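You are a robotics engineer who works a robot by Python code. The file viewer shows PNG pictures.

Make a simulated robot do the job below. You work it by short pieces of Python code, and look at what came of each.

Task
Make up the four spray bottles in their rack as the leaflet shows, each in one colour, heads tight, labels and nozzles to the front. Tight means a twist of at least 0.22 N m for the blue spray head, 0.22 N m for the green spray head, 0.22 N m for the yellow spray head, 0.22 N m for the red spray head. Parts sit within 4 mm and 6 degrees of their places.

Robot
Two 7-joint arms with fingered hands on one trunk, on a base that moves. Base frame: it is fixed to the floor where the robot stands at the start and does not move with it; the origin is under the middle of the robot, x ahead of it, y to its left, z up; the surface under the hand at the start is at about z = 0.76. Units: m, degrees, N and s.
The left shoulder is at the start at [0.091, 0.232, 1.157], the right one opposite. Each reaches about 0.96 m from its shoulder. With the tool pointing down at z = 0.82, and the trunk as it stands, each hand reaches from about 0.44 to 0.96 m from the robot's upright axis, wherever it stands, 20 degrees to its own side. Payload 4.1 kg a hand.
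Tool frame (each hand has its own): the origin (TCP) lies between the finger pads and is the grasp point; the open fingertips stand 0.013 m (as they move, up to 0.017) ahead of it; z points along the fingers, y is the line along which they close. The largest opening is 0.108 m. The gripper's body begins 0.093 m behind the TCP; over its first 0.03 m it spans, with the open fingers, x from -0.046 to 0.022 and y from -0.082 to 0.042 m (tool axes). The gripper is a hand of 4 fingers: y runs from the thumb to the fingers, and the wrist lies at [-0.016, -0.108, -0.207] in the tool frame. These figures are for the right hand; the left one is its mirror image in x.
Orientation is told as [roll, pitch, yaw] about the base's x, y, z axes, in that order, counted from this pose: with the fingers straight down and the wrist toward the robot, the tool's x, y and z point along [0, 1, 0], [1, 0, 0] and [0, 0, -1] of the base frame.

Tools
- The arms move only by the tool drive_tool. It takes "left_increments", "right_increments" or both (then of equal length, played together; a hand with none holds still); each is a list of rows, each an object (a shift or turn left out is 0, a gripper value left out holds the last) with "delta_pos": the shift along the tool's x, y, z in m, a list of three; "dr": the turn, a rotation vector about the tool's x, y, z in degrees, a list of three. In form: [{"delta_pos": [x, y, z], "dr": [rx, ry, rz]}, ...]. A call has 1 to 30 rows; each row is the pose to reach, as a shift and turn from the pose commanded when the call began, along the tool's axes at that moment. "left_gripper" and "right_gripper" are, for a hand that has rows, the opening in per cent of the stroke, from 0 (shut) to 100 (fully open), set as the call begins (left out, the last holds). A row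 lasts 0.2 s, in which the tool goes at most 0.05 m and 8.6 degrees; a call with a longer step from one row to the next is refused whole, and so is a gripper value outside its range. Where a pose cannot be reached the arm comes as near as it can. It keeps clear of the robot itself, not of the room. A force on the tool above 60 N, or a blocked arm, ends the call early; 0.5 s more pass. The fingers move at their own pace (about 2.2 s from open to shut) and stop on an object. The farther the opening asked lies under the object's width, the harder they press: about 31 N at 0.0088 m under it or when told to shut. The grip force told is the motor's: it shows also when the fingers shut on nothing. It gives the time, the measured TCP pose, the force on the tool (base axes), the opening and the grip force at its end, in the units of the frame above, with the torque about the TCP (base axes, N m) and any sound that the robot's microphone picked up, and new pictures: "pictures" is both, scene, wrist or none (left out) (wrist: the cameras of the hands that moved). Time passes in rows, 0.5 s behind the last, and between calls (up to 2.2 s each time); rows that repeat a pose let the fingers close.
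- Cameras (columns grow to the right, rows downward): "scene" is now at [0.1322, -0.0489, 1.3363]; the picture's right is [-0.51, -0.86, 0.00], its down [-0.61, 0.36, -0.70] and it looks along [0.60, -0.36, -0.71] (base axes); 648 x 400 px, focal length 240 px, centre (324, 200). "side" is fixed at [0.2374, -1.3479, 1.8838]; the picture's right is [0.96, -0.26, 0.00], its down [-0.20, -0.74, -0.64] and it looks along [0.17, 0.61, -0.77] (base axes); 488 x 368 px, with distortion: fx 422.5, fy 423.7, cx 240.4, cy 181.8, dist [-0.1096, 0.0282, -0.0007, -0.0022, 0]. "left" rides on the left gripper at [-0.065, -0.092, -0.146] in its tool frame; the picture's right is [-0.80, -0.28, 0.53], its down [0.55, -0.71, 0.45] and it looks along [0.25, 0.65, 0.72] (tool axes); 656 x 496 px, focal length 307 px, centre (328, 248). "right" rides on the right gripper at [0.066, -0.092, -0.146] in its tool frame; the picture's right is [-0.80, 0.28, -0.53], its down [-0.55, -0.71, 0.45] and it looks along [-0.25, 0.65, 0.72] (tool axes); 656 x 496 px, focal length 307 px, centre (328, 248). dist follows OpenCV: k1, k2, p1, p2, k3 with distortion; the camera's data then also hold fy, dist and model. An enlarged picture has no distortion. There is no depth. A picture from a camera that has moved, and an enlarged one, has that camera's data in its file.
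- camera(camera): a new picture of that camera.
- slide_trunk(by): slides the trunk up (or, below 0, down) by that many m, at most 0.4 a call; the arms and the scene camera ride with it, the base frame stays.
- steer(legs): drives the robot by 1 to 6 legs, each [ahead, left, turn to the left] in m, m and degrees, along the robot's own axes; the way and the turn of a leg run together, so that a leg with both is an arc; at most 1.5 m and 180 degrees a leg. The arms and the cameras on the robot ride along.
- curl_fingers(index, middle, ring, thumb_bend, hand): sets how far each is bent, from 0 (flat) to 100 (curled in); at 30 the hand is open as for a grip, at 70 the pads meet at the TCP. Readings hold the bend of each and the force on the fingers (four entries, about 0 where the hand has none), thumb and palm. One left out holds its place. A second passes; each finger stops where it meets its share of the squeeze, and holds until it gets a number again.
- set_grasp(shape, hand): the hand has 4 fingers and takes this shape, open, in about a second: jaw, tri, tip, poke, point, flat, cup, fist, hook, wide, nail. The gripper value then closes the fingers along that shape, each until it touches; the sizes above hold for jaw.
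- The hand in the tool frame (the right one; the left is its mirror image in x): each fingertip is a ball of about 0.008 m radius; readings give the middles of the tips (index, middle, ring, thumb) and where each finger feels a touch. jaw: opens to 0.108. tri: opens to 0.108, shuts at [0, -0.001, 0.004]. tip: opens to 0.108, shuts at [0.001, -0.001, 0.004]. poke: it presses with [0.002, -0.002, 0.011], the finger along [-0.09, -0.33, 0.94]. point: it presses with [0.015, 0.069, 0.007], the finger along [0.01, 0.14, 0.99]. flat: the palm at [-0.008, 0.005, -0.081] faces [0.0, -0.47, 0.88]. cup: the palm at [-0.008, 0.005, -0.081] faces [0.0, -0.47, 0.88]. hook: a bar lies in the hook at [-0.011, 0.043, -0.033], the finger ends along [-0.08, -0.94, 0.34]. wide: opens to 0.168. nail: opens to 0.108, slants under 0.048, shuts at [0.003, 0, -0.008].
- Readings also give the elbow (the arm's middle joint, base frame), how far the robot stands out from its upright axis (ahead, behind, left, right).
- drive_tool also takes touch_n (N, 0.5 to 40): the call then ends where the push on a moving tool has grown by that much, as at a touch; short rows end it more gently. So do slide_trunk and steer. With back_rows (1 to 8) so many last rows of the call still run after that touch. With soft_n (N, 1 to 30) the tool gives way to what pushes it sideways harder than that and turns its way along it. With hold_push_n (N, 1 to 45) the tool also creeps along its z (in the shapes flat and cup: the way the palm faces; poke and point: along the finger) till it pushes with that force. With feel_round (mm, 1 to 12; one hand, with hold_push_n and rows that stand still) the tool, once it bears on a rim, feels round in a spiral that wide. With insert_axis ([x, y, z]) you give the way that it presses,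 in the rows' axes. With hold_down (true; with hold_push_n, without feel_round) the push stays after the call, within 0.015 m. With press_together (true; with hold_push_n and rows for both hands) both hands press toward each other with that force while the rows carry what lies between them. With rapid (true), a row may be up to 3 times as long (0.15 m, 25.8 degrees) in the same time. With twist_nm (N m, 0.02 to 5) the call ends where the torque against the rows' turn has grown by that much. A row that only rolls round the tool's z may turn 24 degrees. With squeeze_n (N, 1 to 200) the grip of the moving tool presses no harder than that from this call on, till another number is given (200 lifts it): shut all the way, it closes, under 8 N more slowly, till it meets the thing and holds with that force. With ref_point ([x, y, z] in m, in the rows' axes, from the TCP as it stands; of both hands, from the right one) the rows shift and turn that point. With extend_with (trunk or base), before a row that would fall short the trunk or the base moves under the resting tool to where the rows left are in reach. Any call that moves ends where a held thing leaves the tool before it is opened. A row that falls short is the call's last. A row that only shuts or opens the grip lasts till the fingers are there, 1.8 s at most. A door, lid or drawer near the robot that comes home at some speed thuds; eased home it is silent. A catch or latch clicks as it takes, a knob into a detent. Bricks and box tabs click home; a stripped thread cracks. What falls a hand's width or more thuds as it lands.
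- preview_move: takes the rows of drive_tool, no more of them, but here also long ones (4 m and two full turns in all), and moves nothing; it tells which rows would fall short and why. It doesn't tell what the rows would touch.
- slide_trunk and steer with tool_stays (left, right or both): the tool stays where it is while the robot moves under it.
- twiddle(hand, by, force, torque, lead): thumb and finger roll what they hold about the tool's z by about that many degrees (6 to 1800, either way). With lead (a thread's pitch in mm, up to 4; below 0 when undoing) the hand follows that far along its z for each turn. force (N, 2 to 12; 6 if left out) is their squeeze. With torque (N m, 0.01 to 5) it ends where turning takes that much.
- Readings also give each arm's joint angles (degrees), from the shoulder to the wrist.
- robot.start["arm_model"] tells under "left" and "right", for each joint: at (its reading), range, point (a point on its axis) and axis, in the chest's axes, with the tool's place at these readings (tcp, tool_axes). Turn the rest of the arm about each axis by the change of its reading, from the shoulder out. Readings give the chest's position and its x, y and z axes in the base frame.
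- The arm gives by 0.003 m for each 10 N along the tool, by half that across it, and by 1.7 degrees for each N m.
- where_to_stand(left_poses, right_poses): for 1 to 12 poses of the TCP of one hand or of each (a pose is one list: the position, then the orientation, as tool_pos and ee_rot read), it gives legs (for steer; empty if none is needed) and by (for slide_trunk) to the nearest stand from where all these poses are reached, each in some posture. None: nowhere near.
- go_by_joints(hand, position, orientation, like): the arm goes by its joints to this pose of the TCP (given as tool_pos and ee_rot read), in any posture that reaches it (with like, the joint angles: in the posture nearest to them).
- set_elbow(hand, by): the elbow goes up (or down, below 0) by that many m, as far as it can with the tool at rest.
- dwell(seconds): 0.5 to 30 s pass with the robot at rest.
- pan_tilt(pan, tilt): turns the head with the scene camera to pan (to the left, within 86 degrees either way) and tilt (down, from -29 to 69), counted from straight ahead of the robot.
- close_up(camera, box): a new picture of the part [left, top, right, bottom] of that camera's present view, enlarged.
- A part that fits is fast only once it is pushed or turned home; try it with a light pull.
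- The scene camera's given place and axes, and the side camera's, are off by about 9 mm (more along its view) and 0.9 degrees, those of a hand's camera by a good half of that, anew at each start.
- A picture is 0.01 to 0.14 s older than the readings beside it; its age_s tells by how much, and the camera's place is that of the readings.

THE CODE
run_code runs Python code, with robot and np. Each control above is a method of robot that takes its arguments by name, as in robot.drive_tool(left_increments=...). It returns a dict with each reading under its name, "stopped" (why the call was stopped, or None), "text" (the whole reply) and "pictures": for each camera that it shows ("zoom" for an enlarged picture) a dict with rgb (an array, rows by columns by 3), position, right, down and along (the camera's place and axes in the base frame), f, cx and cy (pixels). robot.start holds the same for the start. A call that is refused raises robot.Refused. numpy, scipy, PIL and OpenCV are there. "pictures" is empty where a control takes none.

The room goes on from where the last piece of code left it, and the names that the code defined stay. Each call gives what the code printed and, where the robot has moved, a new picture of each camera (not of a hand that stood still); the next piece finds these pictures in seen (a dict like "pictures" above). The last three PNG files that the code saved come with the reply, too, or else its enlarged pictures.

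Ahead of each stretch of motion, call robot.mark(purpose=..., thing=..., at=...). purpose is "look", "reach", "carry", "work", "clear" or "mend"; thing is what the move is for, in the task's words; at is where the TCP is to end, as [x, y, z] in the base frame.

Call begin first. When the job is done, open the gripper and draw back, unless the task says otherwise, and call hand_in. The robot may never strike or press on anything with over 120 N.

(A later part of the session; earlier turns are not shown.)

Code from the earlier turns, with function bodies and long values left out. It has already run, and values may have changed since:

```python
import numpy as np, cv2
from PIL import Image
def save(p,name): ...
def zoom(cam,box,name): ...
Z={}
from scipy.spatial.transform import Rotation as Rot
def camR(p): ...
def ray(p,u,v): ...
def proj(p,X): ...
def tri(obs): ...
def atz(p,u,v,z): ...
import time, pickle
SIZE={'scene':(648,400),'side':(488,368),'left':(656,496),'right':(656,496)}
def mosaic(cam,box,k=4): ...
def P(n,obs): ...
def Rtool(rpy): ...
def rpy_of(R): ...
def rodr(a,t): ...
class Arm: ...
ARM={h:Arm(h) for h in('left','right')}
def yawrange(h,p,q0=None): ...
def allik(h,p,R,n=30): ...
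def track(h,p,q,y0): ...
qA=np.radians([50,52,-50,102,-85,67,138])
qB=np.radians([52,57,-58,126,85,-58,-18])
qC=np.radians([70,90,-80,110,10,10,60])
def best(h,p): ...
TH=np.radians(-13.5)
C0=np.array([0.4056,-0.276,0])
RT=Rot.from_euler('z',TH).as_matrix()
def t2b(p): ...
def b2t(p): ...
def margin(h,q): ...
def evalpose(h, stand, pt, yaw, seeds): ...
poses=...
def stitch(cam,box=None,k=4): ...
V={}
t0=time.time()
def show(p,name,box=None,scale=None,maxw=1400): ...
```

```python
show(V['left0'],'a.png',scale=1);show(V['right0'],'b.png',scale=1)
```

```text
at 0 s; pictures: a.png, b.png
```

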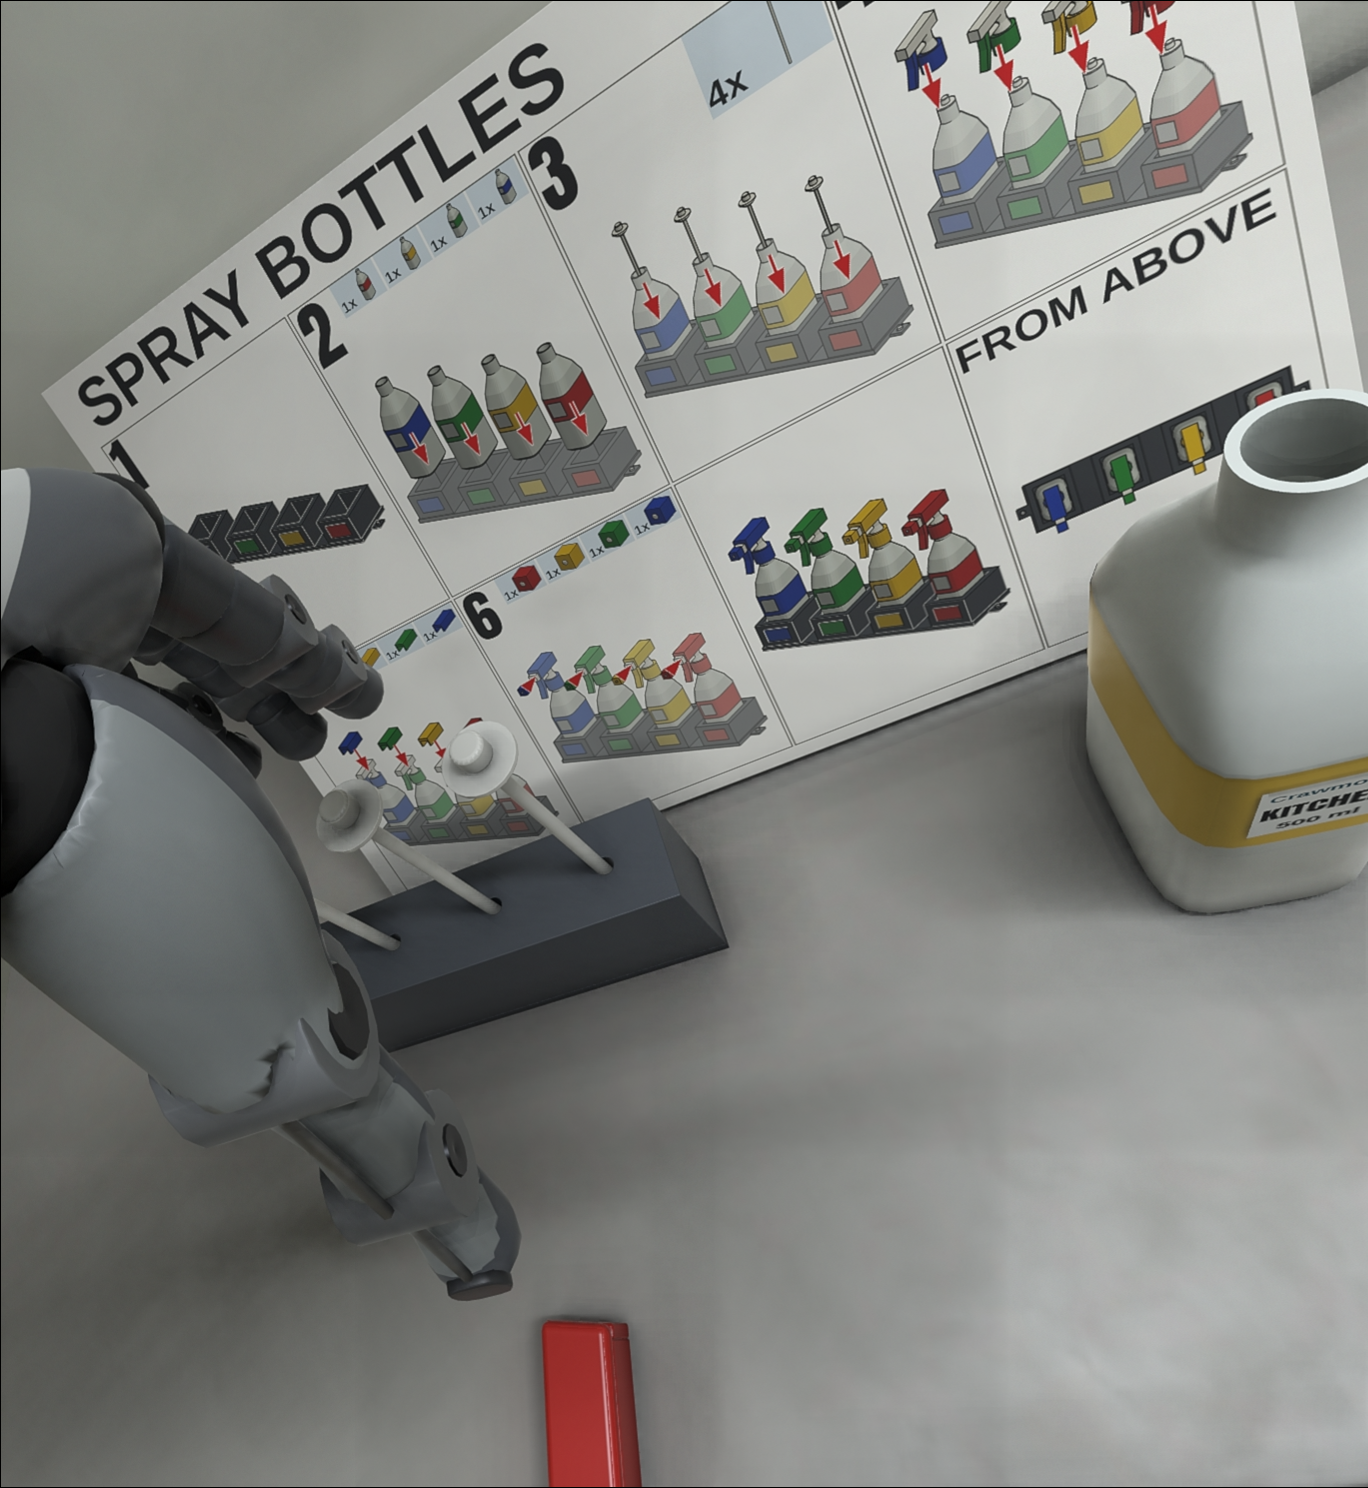

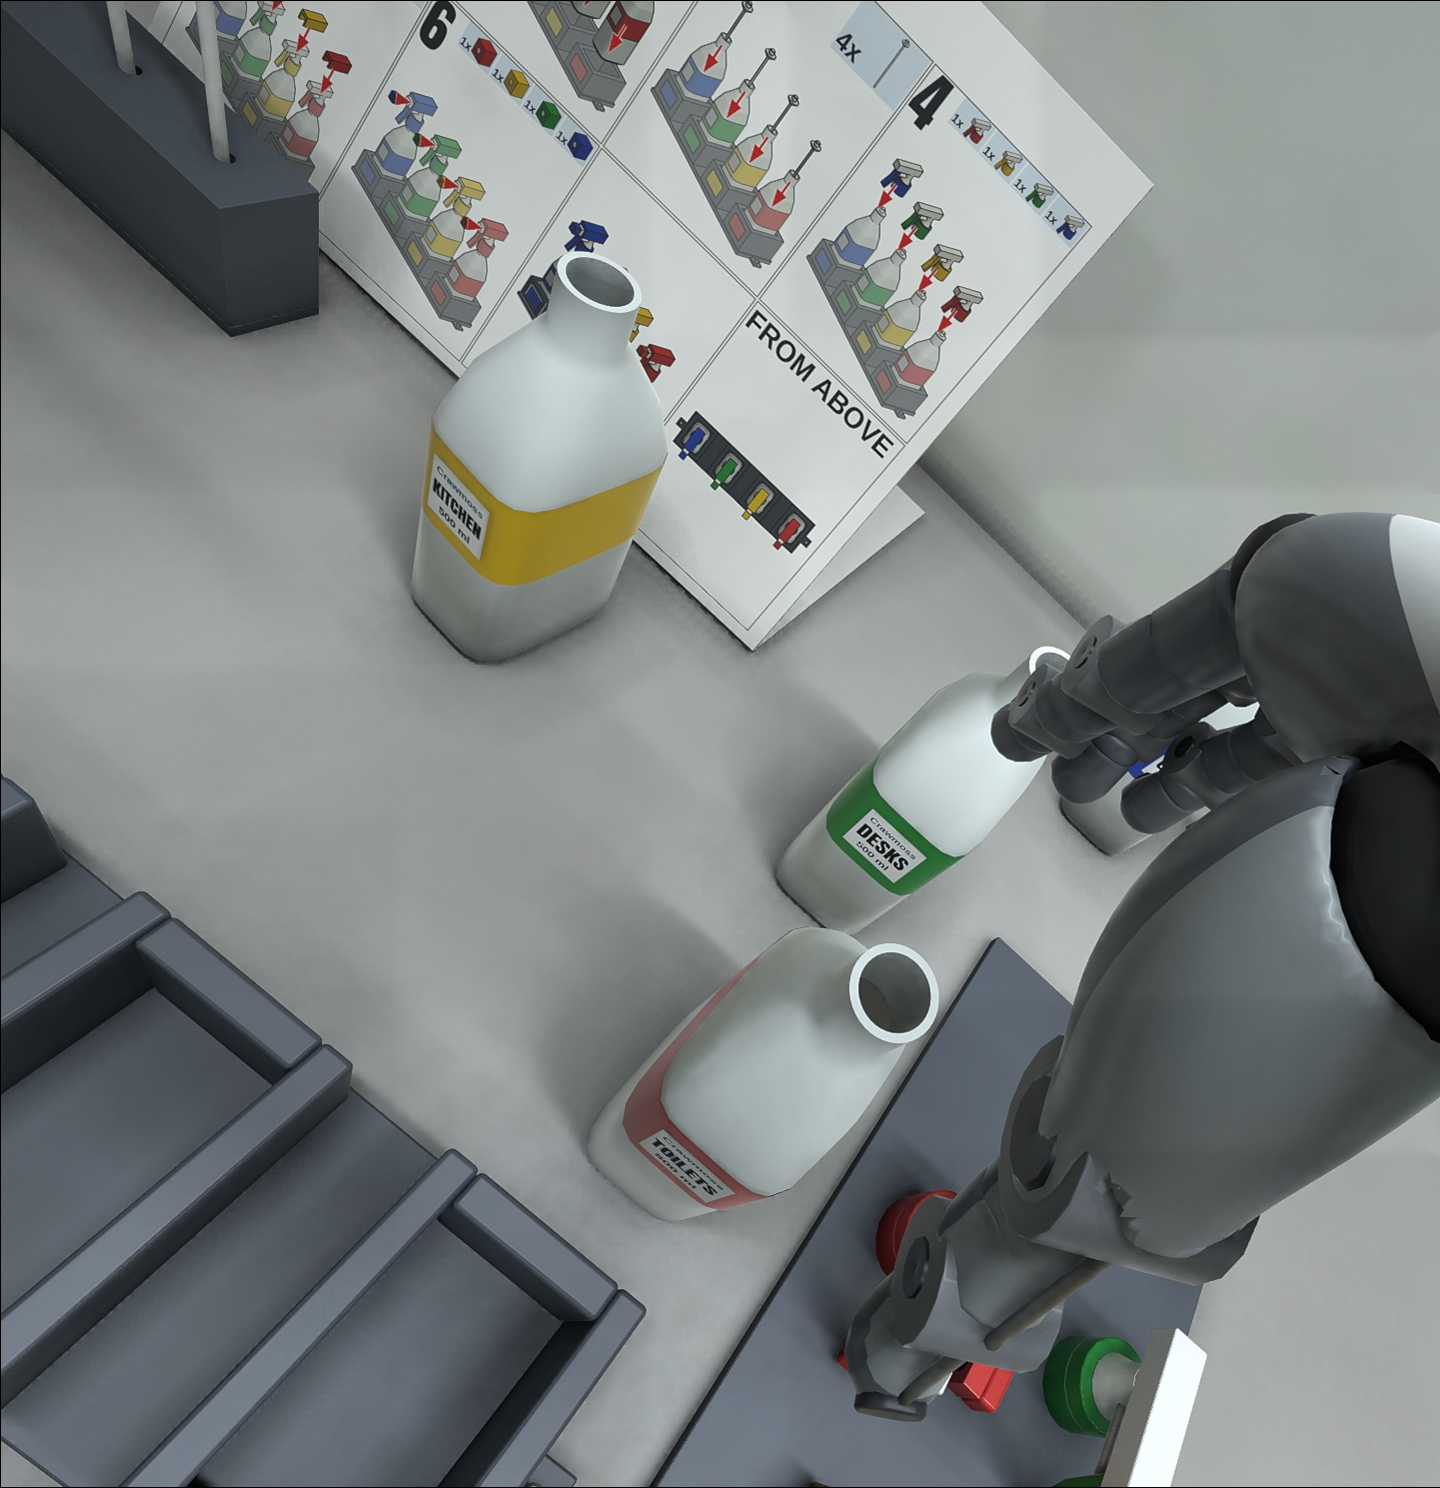

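```python
src=r'''
import numpy as np, cv2
from scipy.spatial.transform import Rotation as Rot
from scipy.ndimage import map_coordinates
NP_=900
class Model:
    def __init__(s):
        s.names={};s.th=np.zeros(NP_);s.th[0]=1;s.mu=s.th.copy();s.sig=np.ones(NP_);s.n=1;s.sig[0]=1e-9
        s.prims=[];s.pts={};s.views={};s.pobs=[];s.eobs={};s.extra=[]
    def p(s,name,v=None,sig=0.02):
        if name not in s.names:
            s.names[name]=s.n;s.th[s.n]=s.mu[s.n]=v;s.sig[s.n]=sig;s.n+=1
        e=np.zeros(NP_);e[s.names[name]]=1;return e
    def __getitem__(s,n):return s.th[s.names[n]]
    def L(s,x):
        if np.ndim(x)==0:
            e=np.zeros(NP_);e[0]=x;return e
        return x
    def V(s,v):return np.array([s.L(x) for x in v])
    def frame(s,x,y,z,a):return s.V([x,y,z,a])
    def box(s,name,fr,lo,hi,bev=0.0,edges=True,crease=False,skipbottom=True,w=1.0):
        s.prims.append(dict(k='box',name=name,fr=fr,lo=s.V(lo),hi=s.V(hi),bev=s.L(bev),edges=edges,crease=crease,sb=skipbottom,w=w))
    def circ(s,name,fr,c,r,mode='all',w=1.0):
        s.prims.append(dict(k='circ',name=name,fr=fr,c=s.V(c),r=s.L(r),mode=mode,w=w))
    def seg(s,name,fr,a,b,nrm=None,w=1.0):
        s.prims.append(dict(k='seg',name=name,fr=fr,a=s.V(a),b=s.V(b),nrm=nrm,w=w))
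    def point(s,name,fr,l):s.pts[name]=(fr,s.V(l))
    def freept(s,name,X):
        s.point(name,s.frame(0,0,0,0),[s.p(name+c,x,0.05) for c,x in zip('XYZ',X)])
    def FR(s,fr):
        v=fr@s.th;c,sn=np.cos(v[3]),np.sin(v[3]);return np.array([[c,-sn,0],[sn,c,0],[0,0,1]]),v[:3]
    def X(s,name):
        fr,l=s.pts[name];R,t=s.FR(fr);return R@(l@s.th)+t
    def addview(s,name,p,station,off=(),only=None):
        cam=p['cam'];big=cam in('scene','side')
        idx=[np.argmax(s.p(cam+'_t%d'%i,0,(0.012 if i==2 else 0.007) if big else 0.004)) for i in range(3)]+[np.argmax(s.p(cam+'_w%d'%i,0,np.radians(0.7 if big else 0.4))) for i in range(3)]
        k=1e-3 if cam=='side' else 1
        idx+=[np.argmax(s.p(name+'_t%d'%i,0,0.0003*k)) for i in range(3)]+[np.argmax(s.p(name+'_w%d'%i,0,np.radians(0.08)*k)) for i in range(3)]
        st='W' if cam=='side' else station;k=1e-3 if st in('W',0) else 1
        idx+=[np.argmax(s.p('st%s_%d'%(st,i),0,sg*k)) for i,sg in enumerate((0.003,0.003,np.radians(0.3)))]
        s.views[name]=dict(p=p,idx=np.array(idx),off=off,only=only)
    def pose(s,p,v):
        M=np.array([p['right'],p['down'],p['along']],float).T;u,_,vt=np.linalg.svd(M);R=u@vt
        c=np.array(p['position'])+R@(v[0:3]+v[6:9]);R=R@Rot.from_rotvec(v[3:6]+v[9:12]).as_matrix()
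        Rs=Rot.from_euler('z',v[14]).as_matrix();o=np.array([0.4,-0.28,0])
        return Rs@(c-o)+o+np.array([v[12],v[13],0]),Rs@R
    def cam(s,name):
        v=s.views[name];c,R=s.pose(v['p'],s.th[v['idx']]);q=dict(v['p']);q.update(position=c,right=R[:,0],down=R[:,1],along=R[:,2]);return q
    def fix(s,p,cam=None,station=None):
        cam=cam or p['cam'];v=np.zeros(15)
        v[:6]=[s[cam+'_t%d'%i] for i in range(3)]+[s[cam+'_w%d'%i] for i in range(3)]
        if station is not None and cam!='side' and 'st%s_0'%station in s.names:v[12:]=[s['st%s_%d'%(station,i)] for i in range(3)]
        c,R=s.pose(p,v);q=dict(p);q.update(position=c,right=R[:,0],down=R[:,1],along=R[:,2],cam=cam);return q
    def active(s,v,pr):
        return not any(pr['name'].startswith(o) for o in v['off']) and (v['only'] is None or any(pr['name'].startswith(o) for o in v['only']))
    def samples(s,name,step=0.005):
        v=s.views[name];c,Rc=s.pose(v['p'],s.th[v['idx']]);out=[];th=s.th
        for pr in s.prims:
            if not s.active(v,pr):continue
            R,t=s.FR(pr['fr']);cl=R.T@(c-t)
            if pr['k']=='box':
                if not pr['edges']:continue
                lo,hi,b=pr['lo']@th,pr['hi']@th,pr['bev']@th
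                for ax in range(3):
                    i,j=[k for k in range(3) if k!=ax]
                    for si in(-1,1):
                        for sj in(-1,1):
                            if pr['sb'] and ax!=2 and sj<0:continue
                            vi=(cl[i]-(hi if si>0 else lo)[i])*si>0;vj=(cl[j]-(hi if sj>0 else lo)[j])*sj>0
                            if not(vi or vj) or (vi and vj and not pr['crease']):continue
                            ln=hi[ax]-lo[ax];n=int(ln/step)
                            if n<2:continue
                            for u in np.linspace(0.0025/ln,1-0.0025/ln,min(n,24)):
                                A=np.zeros((3,NP_));A[ax]=pr['lo'][ax]*(1-u)+pr['hi'][ax]*u
                                A[i]=pr['hi' if si>0 else 'lo'][i]-si*pr['bev'];A[j]=pr['hi' if sj>0 else 'lo'][j]-sj*pr['bev']
                                d=np.eye(3)[ax];nn=np.cross(A@th-cl,d);nn/=np.linalg.norm(nn)
                                if vi and vj:nn=np.zeros(3);nn[i]=si*.707;nn[j]=sj*.707
                                elif nn[i]*si+nn[j]*sj<0:nn=-nn
                                A+=nn[:,None]*pr['bev'][None];out.append((pr,A,R@d))
            elif pr['k']=='circ':
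                c0=pr['c']@th
                for a in np.linspace(0,2*np.pi,28,endpoint=False):
                    n=np.array([np.cos(a),np.sin(a),0]);f=n[:2]@(cl-c0)[:2]/np.linalg.norm((cl-c0)[:2])
                    if pr['mode']=='far' and f>0.1 or pr['mode']=='near' and f<0.15:continue
                    out.append((pr,pr['c']+n[:,None]*pr['r'][None],R@np.array([-n[1],n[0],0])))
            else:
                a,b=pr['a']@th,pr['b']@th
                if pr['nrm'] is not None and np.dot(pr['nrm'],cl-a)/np.linalg.norm(cl-a)<0.2:continue
                ln=np.linalg.norm(b-a)
                for u in np.linspace(0.1,0.9,max(4,min(24,int(ln/step)))):out.append((pr,pr['a']*(1-u)+pr['b']*u,R@(b-a)/ln))
        if not out:return None
        A=np.array([o[1] for o in out])[:,:,:s.n];F=np.array([o[0]['fr'] for o in out])[:,:,:s.n];D=np.array([o[2] for o in out]);X=s.world(A,F)[0]
        ok=np.ones(len(X),bool)
        for pr in s.prims:
            if pr['k']!='box' or any(pr['name'].startswith(o) for o in v['off']):continue
            R,t=s.FR(pr['fr']);lo,hi=pr['lo']@th-0.0006,pr['hi']@th+0.0006;o=R.T@(c-t);d=(X-c)@R
            with np.errstate(all='ignore'):t1=(lo-o)/d;t2=(hi-o)/d
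            tn=np.minimum(t1,t2).max(1);tf=np.maximum(t1,t2).min(1)
            own=np.array([q[0] is pr or (not pr['edges'] and q[0]['name'].split('.')[0]==pr['name'].split('.')[0]) for q in out])
            ok&=~((tn<tf)&(tn<1)&(tf>0)&~own)
        return dict(A=A[ok],F=F[ok],D=D[ok],X=X[ok],w=np.array([o[0]['w'] for o in out])[ok],nm=np.array([o[0]['name'] for o in out])[ok])
    def world(s,A,F,jac=False):
        n=A.shape[2];th=s.th[:n];L=A@th;f=F@th;c,sn=np.cos(f[:,3]),np.sin(f[:,3])
        RL=np.c_[c*L[:,0]-sn*L[:,1],sn*L[:,0]+c*L[:,1],L[:,2]];X=RL+f[:,:3]
        if not jac:return X,None
        J=np.stack([c[:,None]*A[:,0]-sn[:,None]*A[:,1]-RL[:,1:2]*F[:,3],sn[:,None]*A[:,0]+c[:,None]*A[:,1]+RL[:,0:1]*F[:,3],A[:,2]],1)+F[:,:3]
        return X,J
    def pj(s,p,v,X):
        c,R=s.pose(p,v);q=(X-c)@R;return np.c_[p['cx']+p['f']*q[:,0]/q[:,2],p['cy']+p['f']*q[:,1]/q[:,2]],q[:,2]
    def measure(s,name,rad_mm=2.0,thr=3.0,step=0.005):
        v=s.views[name];p=v['p'];S=s.samples(name,step)
        if S is None:return
        if 'sm' not in v:v['sm']=cv2.GaussianBlur(p['rgb'],(0,0),0.8)
        im=v['sm'];H,W=im.shape[:2];pv=s.th[v['idx']]
        uv,z=s.pj(p,pv,S['X']);uv2,_=s.pj(p,pv,S['X']+S['D']*1e-4);t=uv2-uv;t/=np.linalg.norm(t,axis=1)[:,None]+1e-12;n=np.c_[-t[:,1],t[:,0]]
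        rad=np.maximum(rad_mm*1e-3*p['f']/np.maximum(z,0.05),2.0);keep=[];xm=[]
        for i in range(len(uv)):
            r=rad[i]+3
            if z[i]<0.05 or not(r+4<uv[i,0]<W-r-4 and r+4<uv[i,1]<H-r-4):continue
            if 'mask' in v and v['mask'][int(uv[i,1]),int(uv[i,0])]:continue
            o=np.arange(-r,r+.01,0.5);g=uv[i]-0.5+o[:,None,None]*n[i]+np.arange(-2,2.1,1)[None,:,None]*t[i]
            pf=cv2.remap(im,g[...,0].astype(np.float32),g[...,1].astype(np.float32),cv2.INTER_LINEAR).astype(float).mean(1)
            gr=np.linalg.norm(pf[4:]-pf[:-4],axis=1)/2;oo=o[2:-2]
            k=np.argmax(gr*np.exp(-0.5*(oo/rad[i])**2))
            while 0<k<len(gr)-1 and max(gr[k-1],gr[k+1])>gr[k]:k+=1 if gr[k+1]>gr[k-1] else -1
            if k<2 or k>len(gr)-3 or gr[k]<thr:continue
            ww=np.maximum(gr[k-2:k+3]-0.5*gr[k],0);keep.append(i);xm.append(uv[i]+n[i]*(ww@oo[k-2:k+3])/ww.sum())
        if not keep:s.eobs.pop(name,None);return
        s.eobs[name]=dict(A=S['A'][keep].astype(np.float32),F=S['F'][keep].astype(np.float32),n=n[keep],x=np.array(xm),sig=np.hypot(0.6,0.00025*p['f']/z[keep])/S['w'][keep],nm=S['nm'][keep],z=z[keep])
    def blocks(s):
        for name,e in s.eobs.items():yield name,e
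        for name in set(o[0] for o in s.pobs):
            ob=[o for o in s.pobs if o[0]==name for _ in(0,1)]
            yield name,dict(A=np.array([s.pts[o[1]][1][:,:s.n] for o in ob]),F=np.array([s.pts[o[1]][0][:,:s.n] for o in ob]),n=np.tile(np.eye(2),(len(ob)//2,1)),x=np.array([o[2] for o in ob]),sig=np.array([o[3] for o in ob]),nm=np.array([o[1] for o in ob]),pt=True)
    def solve(s,it=5,verb=True,free=None):
        n=s.n
        for k in range(it):
            Hh=np.diag(1/s.sig[:n]**2);g=(s.th[:n]-s.mu[:n])/s.sig[:n]**2;rep=[]
            for a,b,sg in s.extra:Hh+=np.outer(a[:n],a[:n])/sg**2;g+=a[:n]*(a@s.th-b)/sg**2
            for name,e in s.blocks():
                v=s.views[name];p=v['p'];pv=s.th[v['idx']];X,JX=s.world(e['A'],e['F'],True)
                f=lambda pv,X:((s.pj(p,pv,X)[0]-e['x'])*e['n']).sum(1)/e['sig']
                r=f(pv,X);G=np.stack([(f(pv,X+1e-6*np.eye(3)[i])-r)/1e-6 for i in range(3)],1)
                J=np.zeros((len(r),n));J[:,:JX.shape[2]]=np.einsum('ni,nip->np',G,JX)
                for i in range(15):J[:,v['idx'][i]]+=(f(pv+1e-6*np.eye(15)[i],X)-r)/1e-6
                e['res']=r*e['sig']
                w=1/(1+(r/(4 if 'pt' in e else 1.5))**2)*(1 if 'pt' in e else 0.25)
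                Hh+=(J*w[:,None]).T@J;g+=J.T@(w*r);rep.append('%s%s n=%d med=%.2fpx'%(name,'(pt)' if 'pt' in e else '',len(r),np.median(abs(r*e['sig']))))
            fi=np.arange(1,n) if free is None else np.array([i for nm,i in s.names.items() if any(nm.startswith(q) for q in free)])
            sc=1/np.sqrt(np.diag(Hh)[fi]);Hi=np.linalg.inv(Hh[np.ix_(fi,fi)]*np.outer(sc,sc))*np.outer(sc,sc)
            s.th[fi]-=Hi@g[fi]
        s.sd=np.zeros(NP_);s.sd[fi]=np.sqrt(np.diag(Hi))
        if verb:print('; '.join(rep))
    def rep(s,*pre):
        print(', '.join('%s=%.2f(%.2f)'%((nm,)+tuple(np.array([s.th[i],s.sd[i]])*(57.296 if nm.endswith('_a') or '_w' in nm or (nm.startswith('st') and nm.endswith('_2')) else 1000))) for nm,i in s.names.items() if any(nm.startswith(q) for q in pre)))
    def draw(s,name,step=0.003):
        v=s.views[name];p=v['p'];S=s.samples(name,step);im=p['rgb'].copy();uv,z=s.pj(p,s.th[v['idx']],S['X'])
        for (a,b),zz in zip(uv,z):
            if zz>0.03 and abs(a)<9e3 and abs(b)<9e3:cv2.circle(im,(int(a*16-8),int(b*16-8)),20,(255,0,255),-1,cv2.LINE_AA,4)
        return im
'''
open('ba.py','w').write(src); exec(src)
M=Model();p=M.p
a0=np.radians(-13.5)
zT=p('zT',0.76,0.01)
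fr=M.frame(p('R_x',0.4056),p('R_y',-0.276),0,p('R_a',a0,0.1))
pitch=p('R_pitch',0.1213);RL=p('R_hl',0.054);RW=p('R_hw',0.041);wt=p('R_t',0.012);zR=p('R_z',0.815);zF=p('R_zf',0.766);bv=p('R_bev',0.0015,0.001)
for i in range(4):
    y=pitch*(1.5-i)
    M.box('rack.l%d'%i,fr,[-RL,y+RW-wt,zF],[RL,y+RW,zR],bv);M.box('rack.r%d'%i,fr,[-RL,y-RW,zF],[RL,y-RW+wt,zR],bv)
    M.box('rack.f%d'%i,fr,[-RL,y-RW+wt,zF],[-RL+wt,y+RW-wt,zR],bv);M.box('rack.b%d'%i,fr,[RL-wt,y-RW+wt,zF],[RL,y+RW-wt,zR],bv)
    M.point('pk%d'%i,fr,[0,y,zF])
    for nm,sx,sy in(('fl',-1,1),('fr',-1,-1),('bl',1,1),('br',1,-1)):M.point('pk%d%s'%(i,nm),fr,[sx*RL,y+sy*RW,zR])
M.point('pk0floor',fr,[RL-wt,pitch*1.5+RW-wt,zF]);M.point('pk2floor',fr,[RL-wt,-pitch*.5+RW-wt,zF])
fr=M.frame(p('T_x',0.41),p('T_y',-0.655),0,p('T_a',a0,0.1));TL=p('T_hl',0.195);TW=p('T_hw',0.09);zY=p('T_z',0.765)
M.box('tray',fr,[-TL,-TW,zT],[TL,TW,zY],p('T_bev',0.0005,0.0005))
for nm,sx,sy in(('nl',-1,1),('nr',-1,-1),('fl',1,1),('fr',1,-1)):M.point('tray'+nm,fr,[sx*TL,sy*TW,zY])
fr=M.frame(p('H_x',0.75),p('H_y',-0.044),0,p('H_a',a0,0.1));HL=p('H_hl',0.02);HW=p('H_hw',0.1);zH=p('H_z',0.82)
M.box('holder',fr,[-HL,-HW,zT],[HL,HW,zH],0.0,crease=True)
M.point('hTFR',fr,[-HL,-HW,zH]);M.point('hTBR',fr,[HL,-HW,zH]);M.point('hBFR',fr,[-HL,-HW,zT]);M.point('hTFL',fr,[-HL,HW,zH]);M.point('hBFL',fr,[-HL,HW,zT])
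COL='bgyr'
zM=p('B_zM',0.1885);rO=p('B_rO',0.0135);rI=p('B_rI',0.0105);BL=p('B_hl',0.04);BW=p('B_hw',0.027);lw=p('B_lw',0.016);lz0=p('B_lz0',0.075);lz1=p('B_lz1',0.105);bz0=p('B_bz0',0.068);bz1=p('B_bz1',0.112)
def add_bottle(nm,x,y,a,z):
    fr=M.frame(M.p(nm+'_x',x),M.p(nm+'_y',y),z,M.p(nm+'_a',a,0.2))
    M.circ(nm+'.o',fr,[0,0,zM],rO,'far');M.circ(nm+'.i',fr,[0,0,zM],rI)
    M.box(nm+'.body',fr,[-BL,-BW,0],[BL,BW,0.14],edges=False);M.box(nm+'.sh',fr,[-0.025,-0.02,0.14],[0.025,0.02,0.165],edges=False);M.box(nm+'.nk',fr,[-0.013,-0.013,0.16],[0.013,0.013,zM],edges=False)
    M.point(nm,fr,[0,0,zM])
    for k,(sy,z_) in dict(tl=(1,lz1),tr=(-1,lz1),bl=(1,lz0),br=(-1,lz0)).items():M.point(nm+k,fr,[-BL,sy*lw,z_])
    for z_ in(lz0,lz1):M.seg(nm+'.lab',fr,[-BL,-lw,z_],[-BL,lw,z_],(-1,0,0))
    for sy in(-1,1):
        M.seg(nm+'.lab',fr,[-BL,sy*lw,lz0],[-BL,sy*lw,lz1],(-1,0,0))
        for z_ in(bz0,bz1):M.seg(nm+'.band',fr,[-0.027,sy*BW,z_],[0.027,sy*BW,z_],(0,sy,0))
    for z_ in(bz0,bz1):M.seg(nm+'.band',fr,[-BL,-0.014,z_],[-BL,0.014,z_],(-1,0,0))
for c,xy in zip(COL,[(0.7605,-0.65),(0.62,-0.511),(0.653,-0.305),(0.48,-0.499)]):add_bottle('B'+c,*xy,a0,zT)
hb=p('D_back',0.019,0.005);hf=p('D_front',0.056,0.005);hw=p('D_hw',0.0085);hz1=p('D_z1',0.066);hz0=p('D_z0',0.05)
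def add_head(nm,x,y,a,z):
    fr=M.frame(M.p(nm+'_x',x),M.p(nm+'_y',y),z,M.p(nm+'_a',a,0.2))
    M.box(nm+'.bar',fr,[-hf,-hw,hz0],[hb,hw,hz1],M.p('D_bev',0.0003,0.0003),skipbottom=False)
    for k,(x_,sy) in dict(bl=(hb,1),br=(hb,-1),fl=(-hf,1),fr=(-hf,-1)).items():M.point(nm+k,fr,[x_,sy*hw,hz1])
    return fr
HF={}
for c,xy in zip(COL,[(0.303,-0.675),(0.451,-0.711),(0.325,-0.577),(0.472,-0.61)]):HF[c]=add_head('D'+c,*xy,a0,zY)
for k in V:V[k]['cam']=k[:-1];M.addview(k,V[k],0)
sc={'scene0':2520/1600,'side0':1936/1400,'left0':1,'right0':1}
picks={
'LTR':dict(scene0=(670,41),side0=(866,378),right0=(1154,185)),'LTL':dict(scene0=(146,104),side0=(762,68),left0=(41,394)),'LBR':dict(scene0=(719,377),side0=(637,613),right0=(752,649)),
'X34':dict(scene0=(583,250),side0=(703,426),left0=(944,343),right0=(758,298)),'X23':dict(scene0=(469,269),side0=(673,357),left0=(672,485),right0=(597,147)),
'hTFR':dict(scene0=(437,440),side0=(513,361),left0=(679,897),right0=(220,208)),'hTBR':dict(scene0=(428,403),side0=(562,361),left0=(651,798),right0=(318,193)),
'hBFR':dict(scene0=(448,494),left0=(728,946),right0=(231,335)),'hTFL':dict(scene0=(163,492),side0=(496,231)),'hBFL':dict(scene0=(197,548)),
'trayfl':dict(side0=(620,820),right0=(997,938)),'trayfr':dict(scene0=(1089,319),side0=(655,1037)),'traynr':dict(scene0=(1392,620),side0=(98,1060)),'traynl':dict(scene0=(1183,688),side0=(111,838)),
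'By':dict(scene0=(638,272),side0=(542,383),left0=(1311,440),right0=(598,283)),'Bg':dict(scene0=(879,215),side0=(597,570)),'Br':dict(scene0=(989,314),side0=(403,593),right0=(894,993)),'Bb':dict(scene0=(900,109),side0=(858,670)),
'Dgbl':dict(scene0=(1141,354),side0=(469,921),right0=(1176,1329)),'Dgbr':dict(scene0=(1161,351),side0=(470,942),right0=(1207,1356)),
'Dgfl':dict(side0=(362,924)),'Dgfr':dict(scene0=(1216,403),side0=(361,945)),
'Dybl':dict(scene0=(1157,503),side0=(251,813)),'Dyfr':dict(scene0=(1245,571),side0=(146,836)),'Dbbl':dict(scene0=(1266,473),side0=(251,929)),'Dbfr':dict(scene0=(1361,539),side0=(141,954)),
'Drbl':dict(scene0=(1043,377),side0=(458,804)),'Drfr':dict(scene0=(1114,430),side0=(356,827)),
'pk0bl':dict(scene0=(437,650)),'pk0br':dict(scene0=(561,621)),'pk0fl':dict(scene0=(457,799)),'pk0fr':dict(scene0=(597,759)),'pk0floor':dict(scene0=(471,698)),
'pk3fr':dict(scene0=(1107,609),side0=(169,740)),'pk3br':dict(scene0=(1026,501),side0=(311,737),right0=(647,1309)),'pk3bl':dict(side0=(309,656),right0=(452,1148)),'pk3fl':dict(side0=(172,660),scene0=(1000,638)),
'pk2br':dict(right0=(353,1065),scene0=(880,537)),'pk2bl':dict(right0=(140,890),scene0=(776,562)),'pk2floor':dict(right0=(156,988),scene0=(815,607)),
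'Bytl':dict(right0=(434,455),scene0=(633,394),left0=(1256,794)),'Bytr':dict(right0=(489,507),scene0=(671,391)),'Bybl':dict(right0=(427,511),scene0=(634,427),left0=(1246,838)),'Bybr':dict(right0=(479,559),scene0=(671,423)),
'Bgtl':dict(right0=(872,810),scene0=(869,332)),'Bgbr':dict(right0=(895,884),scene0=(899,358)),'Brtl':dict(right0=(663,1130),scene0=(969,442)),'Brbr':dict(right0=(709,1207),scene0=(1001,464)),'Bbtr':dict(scene0=(919,207),side0=(777,752))}
for nm,d in picks.items():
    if nm not in M.pts:M.freept(nm,tri([(V[k],u*sc[k],v*sc[k]) for k,(u,v) in d.items()])[0])
    for k,(u,v) in d.items():M.pobs.append((k,nm,np.array([u,v])*sc[k],2.0))
M.solve(10);M.rep('zT','R_','T_','H_','B','D','scene_','side_','left_','right_')
for k,nm,uv,_ in M.pobs:
    e=proj(M.cam(k),M.X(nm))-uv
    if np.linalg.norm(e)>4:print(k,nm,e)
```

```text
left0(pt) n=18 med=0.89px; scene0(pt) n=92 med=1.13px; right0(pt) n=50 med=0.92px; side0(pt) n=62 med=0.58px
zT=757.11(3.71), R_x=408.80(2.54), R_y=-277.05(2.58), R_a=-12.74(0.23), R_pitch=120.68(0.83), R_hl=52.73(0.43), R_hw=41.06(0.35), R_t=13.12(0.59), R_z=814.55(3.25), R_zf=770.35(3.73), R_bev=1.50(1.00), T_x=420.49(2.76), T_y=-655.71(3.15), T_a=-12.68(0.24), T_hl=195.38(1.36), T_hw=94.89(0.77), T_z=760.57(3.52), T_bev=0.50(0.50), H_x=739.17(3.56), H_y=-42.42(3.56), H_a=-13.23(0.34), H_hl=21.83(0.37), H_hw=100.56(0.81), H_z=824.12(3.35), B_zM=188.26(1.83), B_rO=13.50(20.00), B_rI=10.50(20.00), B_hl=40.83(0.58), B_hw=27.00(20.00), B_lw=15.43(0.24), B_lz0=70.68(1.45), B_lz1=104.01(1.52), B_bz0=68.00(20.00), B_bz1=112.00(20.00), Bb_x=769.98(3.46), Bb_y=-650.90(3.42), Bb_a=-22.16(2.02), Bg_x=628.40(2.79), Bg_y=-512.88(2.81), Bg_a=-11.25(1.33), By_x=655.48(2.84), By_y=-306.44(2.61), By_a=-19.01(0.57), Br_x=485.95(2.46), Br_y=-498.87(2.60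), Br_a=-12.91(0.84), D_back=19.22(3.36), D_front=54.86(3.36), D_hw=8.97(0.38), D_z1=69.23(0.84), D_z0=50.00(20.00), Db_x=308.41(4.19), Db_y=-677.21(3.35), Db_a=-13.05(1.11), D_bev=0.30(0.30), Dg_x=455.55(4.08), Dg_y=-709.93(3.41), Dg_a=-13.34(0.71), Dy_x=330.64(4.09), Dy_y=-580.09(3.02), Dy_a=-13.17(1.12), Dr_x=477.30(4.04), Dr_y=-611.87(3.09), Dr_a=-12.91(1.15), scene_t0=0.51(3.27), scene_t1=-5.72(2.98), scene_t2=2.82(3.96), scene_w0=-0.51(0.15), scene_w1=-0.03(0.21), scene_w2=-0.39(0.18), side_t0=-0.83(4.80), side_t1=5.65(4.04), side_t2=-2.64(8.54), side_w0=0.27(0.13), side_w1=0.50(0.19), side_w2=0.04(0.20), left_t0=-1.22(2.90), left_t1=4.48(2.65), left_t2=-7.68(2.58), left_w0=-0.18(0.24), left_w1=0.05(0.28), left_w2=0.59(0.22), right_t0=-1.62(2.48), right_t1=-2.47(2.45), right_t2=5.58(2.53), right_w0=-0.00(0.20), right_w1=-0.45(0.18), right_w2=0.27(0.19)
side0 LBR [-12.839   14.9813]
side0 X23 [ 10.1376 -12.4632]
scene0 hTFR [-5.6383 -3.724 ]
right0 pk2floor [-5.1252 -0.2813]
scene0 pk2floor [-29.3227   2.795 ]
right0 Bytl [-0.1739 -4.5363]
right0 Bytr [0.4358 5.0566]
left0 Bybl [-3.2097  2.4483]
right0 Bybr [-0.5179  5.5857]
scene0 Bgbr [-2.5121 -4.4024]
scene0 Brtl [ 6.1673 -2.5264]
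scene0 Brbr [-3.4257 -2.3173]
scene0 Bbtr [-6.8098  3.3217]
side0 Bbtr [1.2107 6.1414]
at 0 s; pictures: none, as the robot has not moved
```

```python
M.pobs=[o for o in M.pobs if (o[0],o[1]) not in(('side0','LBR'),('side0','X23'),('scene0','pk2floor'))]
def setmask(name,polys,s=1):
    v=M.views[name];m=np.zeros(v['p']['rgb'].shape[:2],np.uint8)
    for pl in polys:cv2.fillPoly(m,[np.round(np.array(pl)*s).astype(np.int32)],1)
    v['mask']=m
setmask('side0',[[(0,220),(200,210),(330,330),(440,390),(490,460),(490,535),(420,500),(320,470),(310,550),(262,552),(275,430),(180,400),(100,470),(0,400)]],sc['side0'])
setmask('right0',[[(985,720),(1100,610),(1290,505),(1440,505),(1440,1120),(1230,1290),(1070,1330),(1040,1380),(930,1430),(840,1420),(835,1320),(990,1160),(1080,960),(1150,840),(1050,810)]])
setmask('left0',[[(0,460),(130,470),(390,660),(380,720),(280,780),(400,1050),(530,1220),(520,1310),(440,1310),(0,1000)]])
M.solve(2,False)
for rad in(2.5,1.5,1.0,1.0):
    for k in M.views:M.measure(k,rad)
    M.solve(3,rad==1.0)
M.rep('zT','R_','T_','H_','B','D','scene_','side_','left_','right_')
show(M.draw('scene0'),'a.png',box=[600,100,2300,1400],maxw=1700);show(M.draw('right0'),'b.png',scale=1);show(M.draw('side0'),'c.png',box=[100,450,1350,1520],scale=1.2)
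```

```text
scene0 n=958 med=0.19px; side0 n=860 med=0.17px; left0 n=127 med=0.18px; right0 n=406 med=0.19px; left0(pt) n=18 med=0.64px; scene0(pt) n=90 med=1.55px; right0(pt) n=50 med=1.14px; side0(pt) n=58 med=0.76px
scene0 n=967 med=0.19px; side0 n=857 med=0.16px; left0 n=127 med=0.17px; right0 n=412 med=0.19px; left0(pt) n=18 med=0.64px; scene0(pt) n=90 med=1.54px; right0(pt) n=50 med=1.11px; side0(pt) n=58 med=0.74px
zT=757.06(3.48), R_x=408.02(2.39), R_y=-277.89(2.42), R_a=-12.64(0.20), R_pitch=120.68(0.79), R_hl=53.18(0.35), R_hw=40.98(0.27), R_t=11.64(0.14), R_z=816.68(3.15), R_zf=766.10(3.64), R_bev=1.60(0.26), T_x=420.91(2.49), T_y=-656.51(2.99), T_a=-12.66(0.21), T_hl=195.80(1.28), T_hw=95.27(0.69), T_z=762.11(3.40), T_bev=0.07(0.46), H_x=738.85(3.28), H_y=-43.08(3.37), H_a=-12.73(0.21), H_hl=22.02(0.16), H_hw=100.46(0.66), H_z=824.54(3.12), B_zM=188.50(1.45), B_rO=13.52(0.12), B_rI=10.86(0.09), B_hl=40.66(0.30), B_hw=28.55(0.23), B_lw=15.20(0.13), B_lz0=72.29(0.94), B_lz1=103.05(1.04), B_bz0=64.34(0.91), B_bz1=112.29(1.08), Bb_x=770.33(3.24), Bb_y=-651.91(3.22), Bb_a=-12.96(0.46), Bg_x=628.54(2.63), Bg_y=-514.19(2.63), Bg_a=-12.13(0.33), By_x=655.70(2.72), By_y=-306.96(2.52), By_a=-18.55(0.27), Br_x=486.17(2.36), Br_y=-499.60(2.49), Br_a=-13.38(0.31), D_back=19.47(3.35), D_front=55.15(3.36), D_hw=8.74(0.16), D_z1=68.75(0.61), D_z0=52.94(0.55), Db_x=308.24(4.08), Db_y=-677.70(3.15), Db_a=-12.64(0.38), D_bev=0.20(0.26), Dg_x=455.32(3.98), Dg_y=-710.68(3.28), Dg_a=-12.73(0.34), Dy_x=330.20(3.99), Dy_y=-579.77(2.79), Dy_a=-12.71(0.38), Dr_x=477.20(3.92), Dr_y=-612.72(2.90), Dr_a=-12.65(0.39), scene_t0=0.42(2.87), scene_t1=-6.18(2.62), scene_t2=4.13(3.83), scene_w0=-0.50(0.09), scene_w1=0.02(0.16), scene_w2=-0.46(0.16), side_t0=-0.38(4.10), side_t1=4.76(3.09), side_t2=-2.31(8.29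), side_w0=0.24(0.03), side_w1=0.48(0.13), side_w2=-0.02(0.16), left_t0=-1.68(2.71), left_t1=4.30(2.53), left_t2=-7.48(2.53), left_w0=-0.14(0.17), left_w1=0.17(0.16), left_w2=0.52(0.18), right_t0=-1.92(2.39), right_t1=-1.73(2.33), right_t2=5.38(2.46), right_w0=0.05(0.14), right_w1=-0.31(0.12), right_w2=0.24(0.16)
at 0 s; pictures: a.png, b.png, c.png
```

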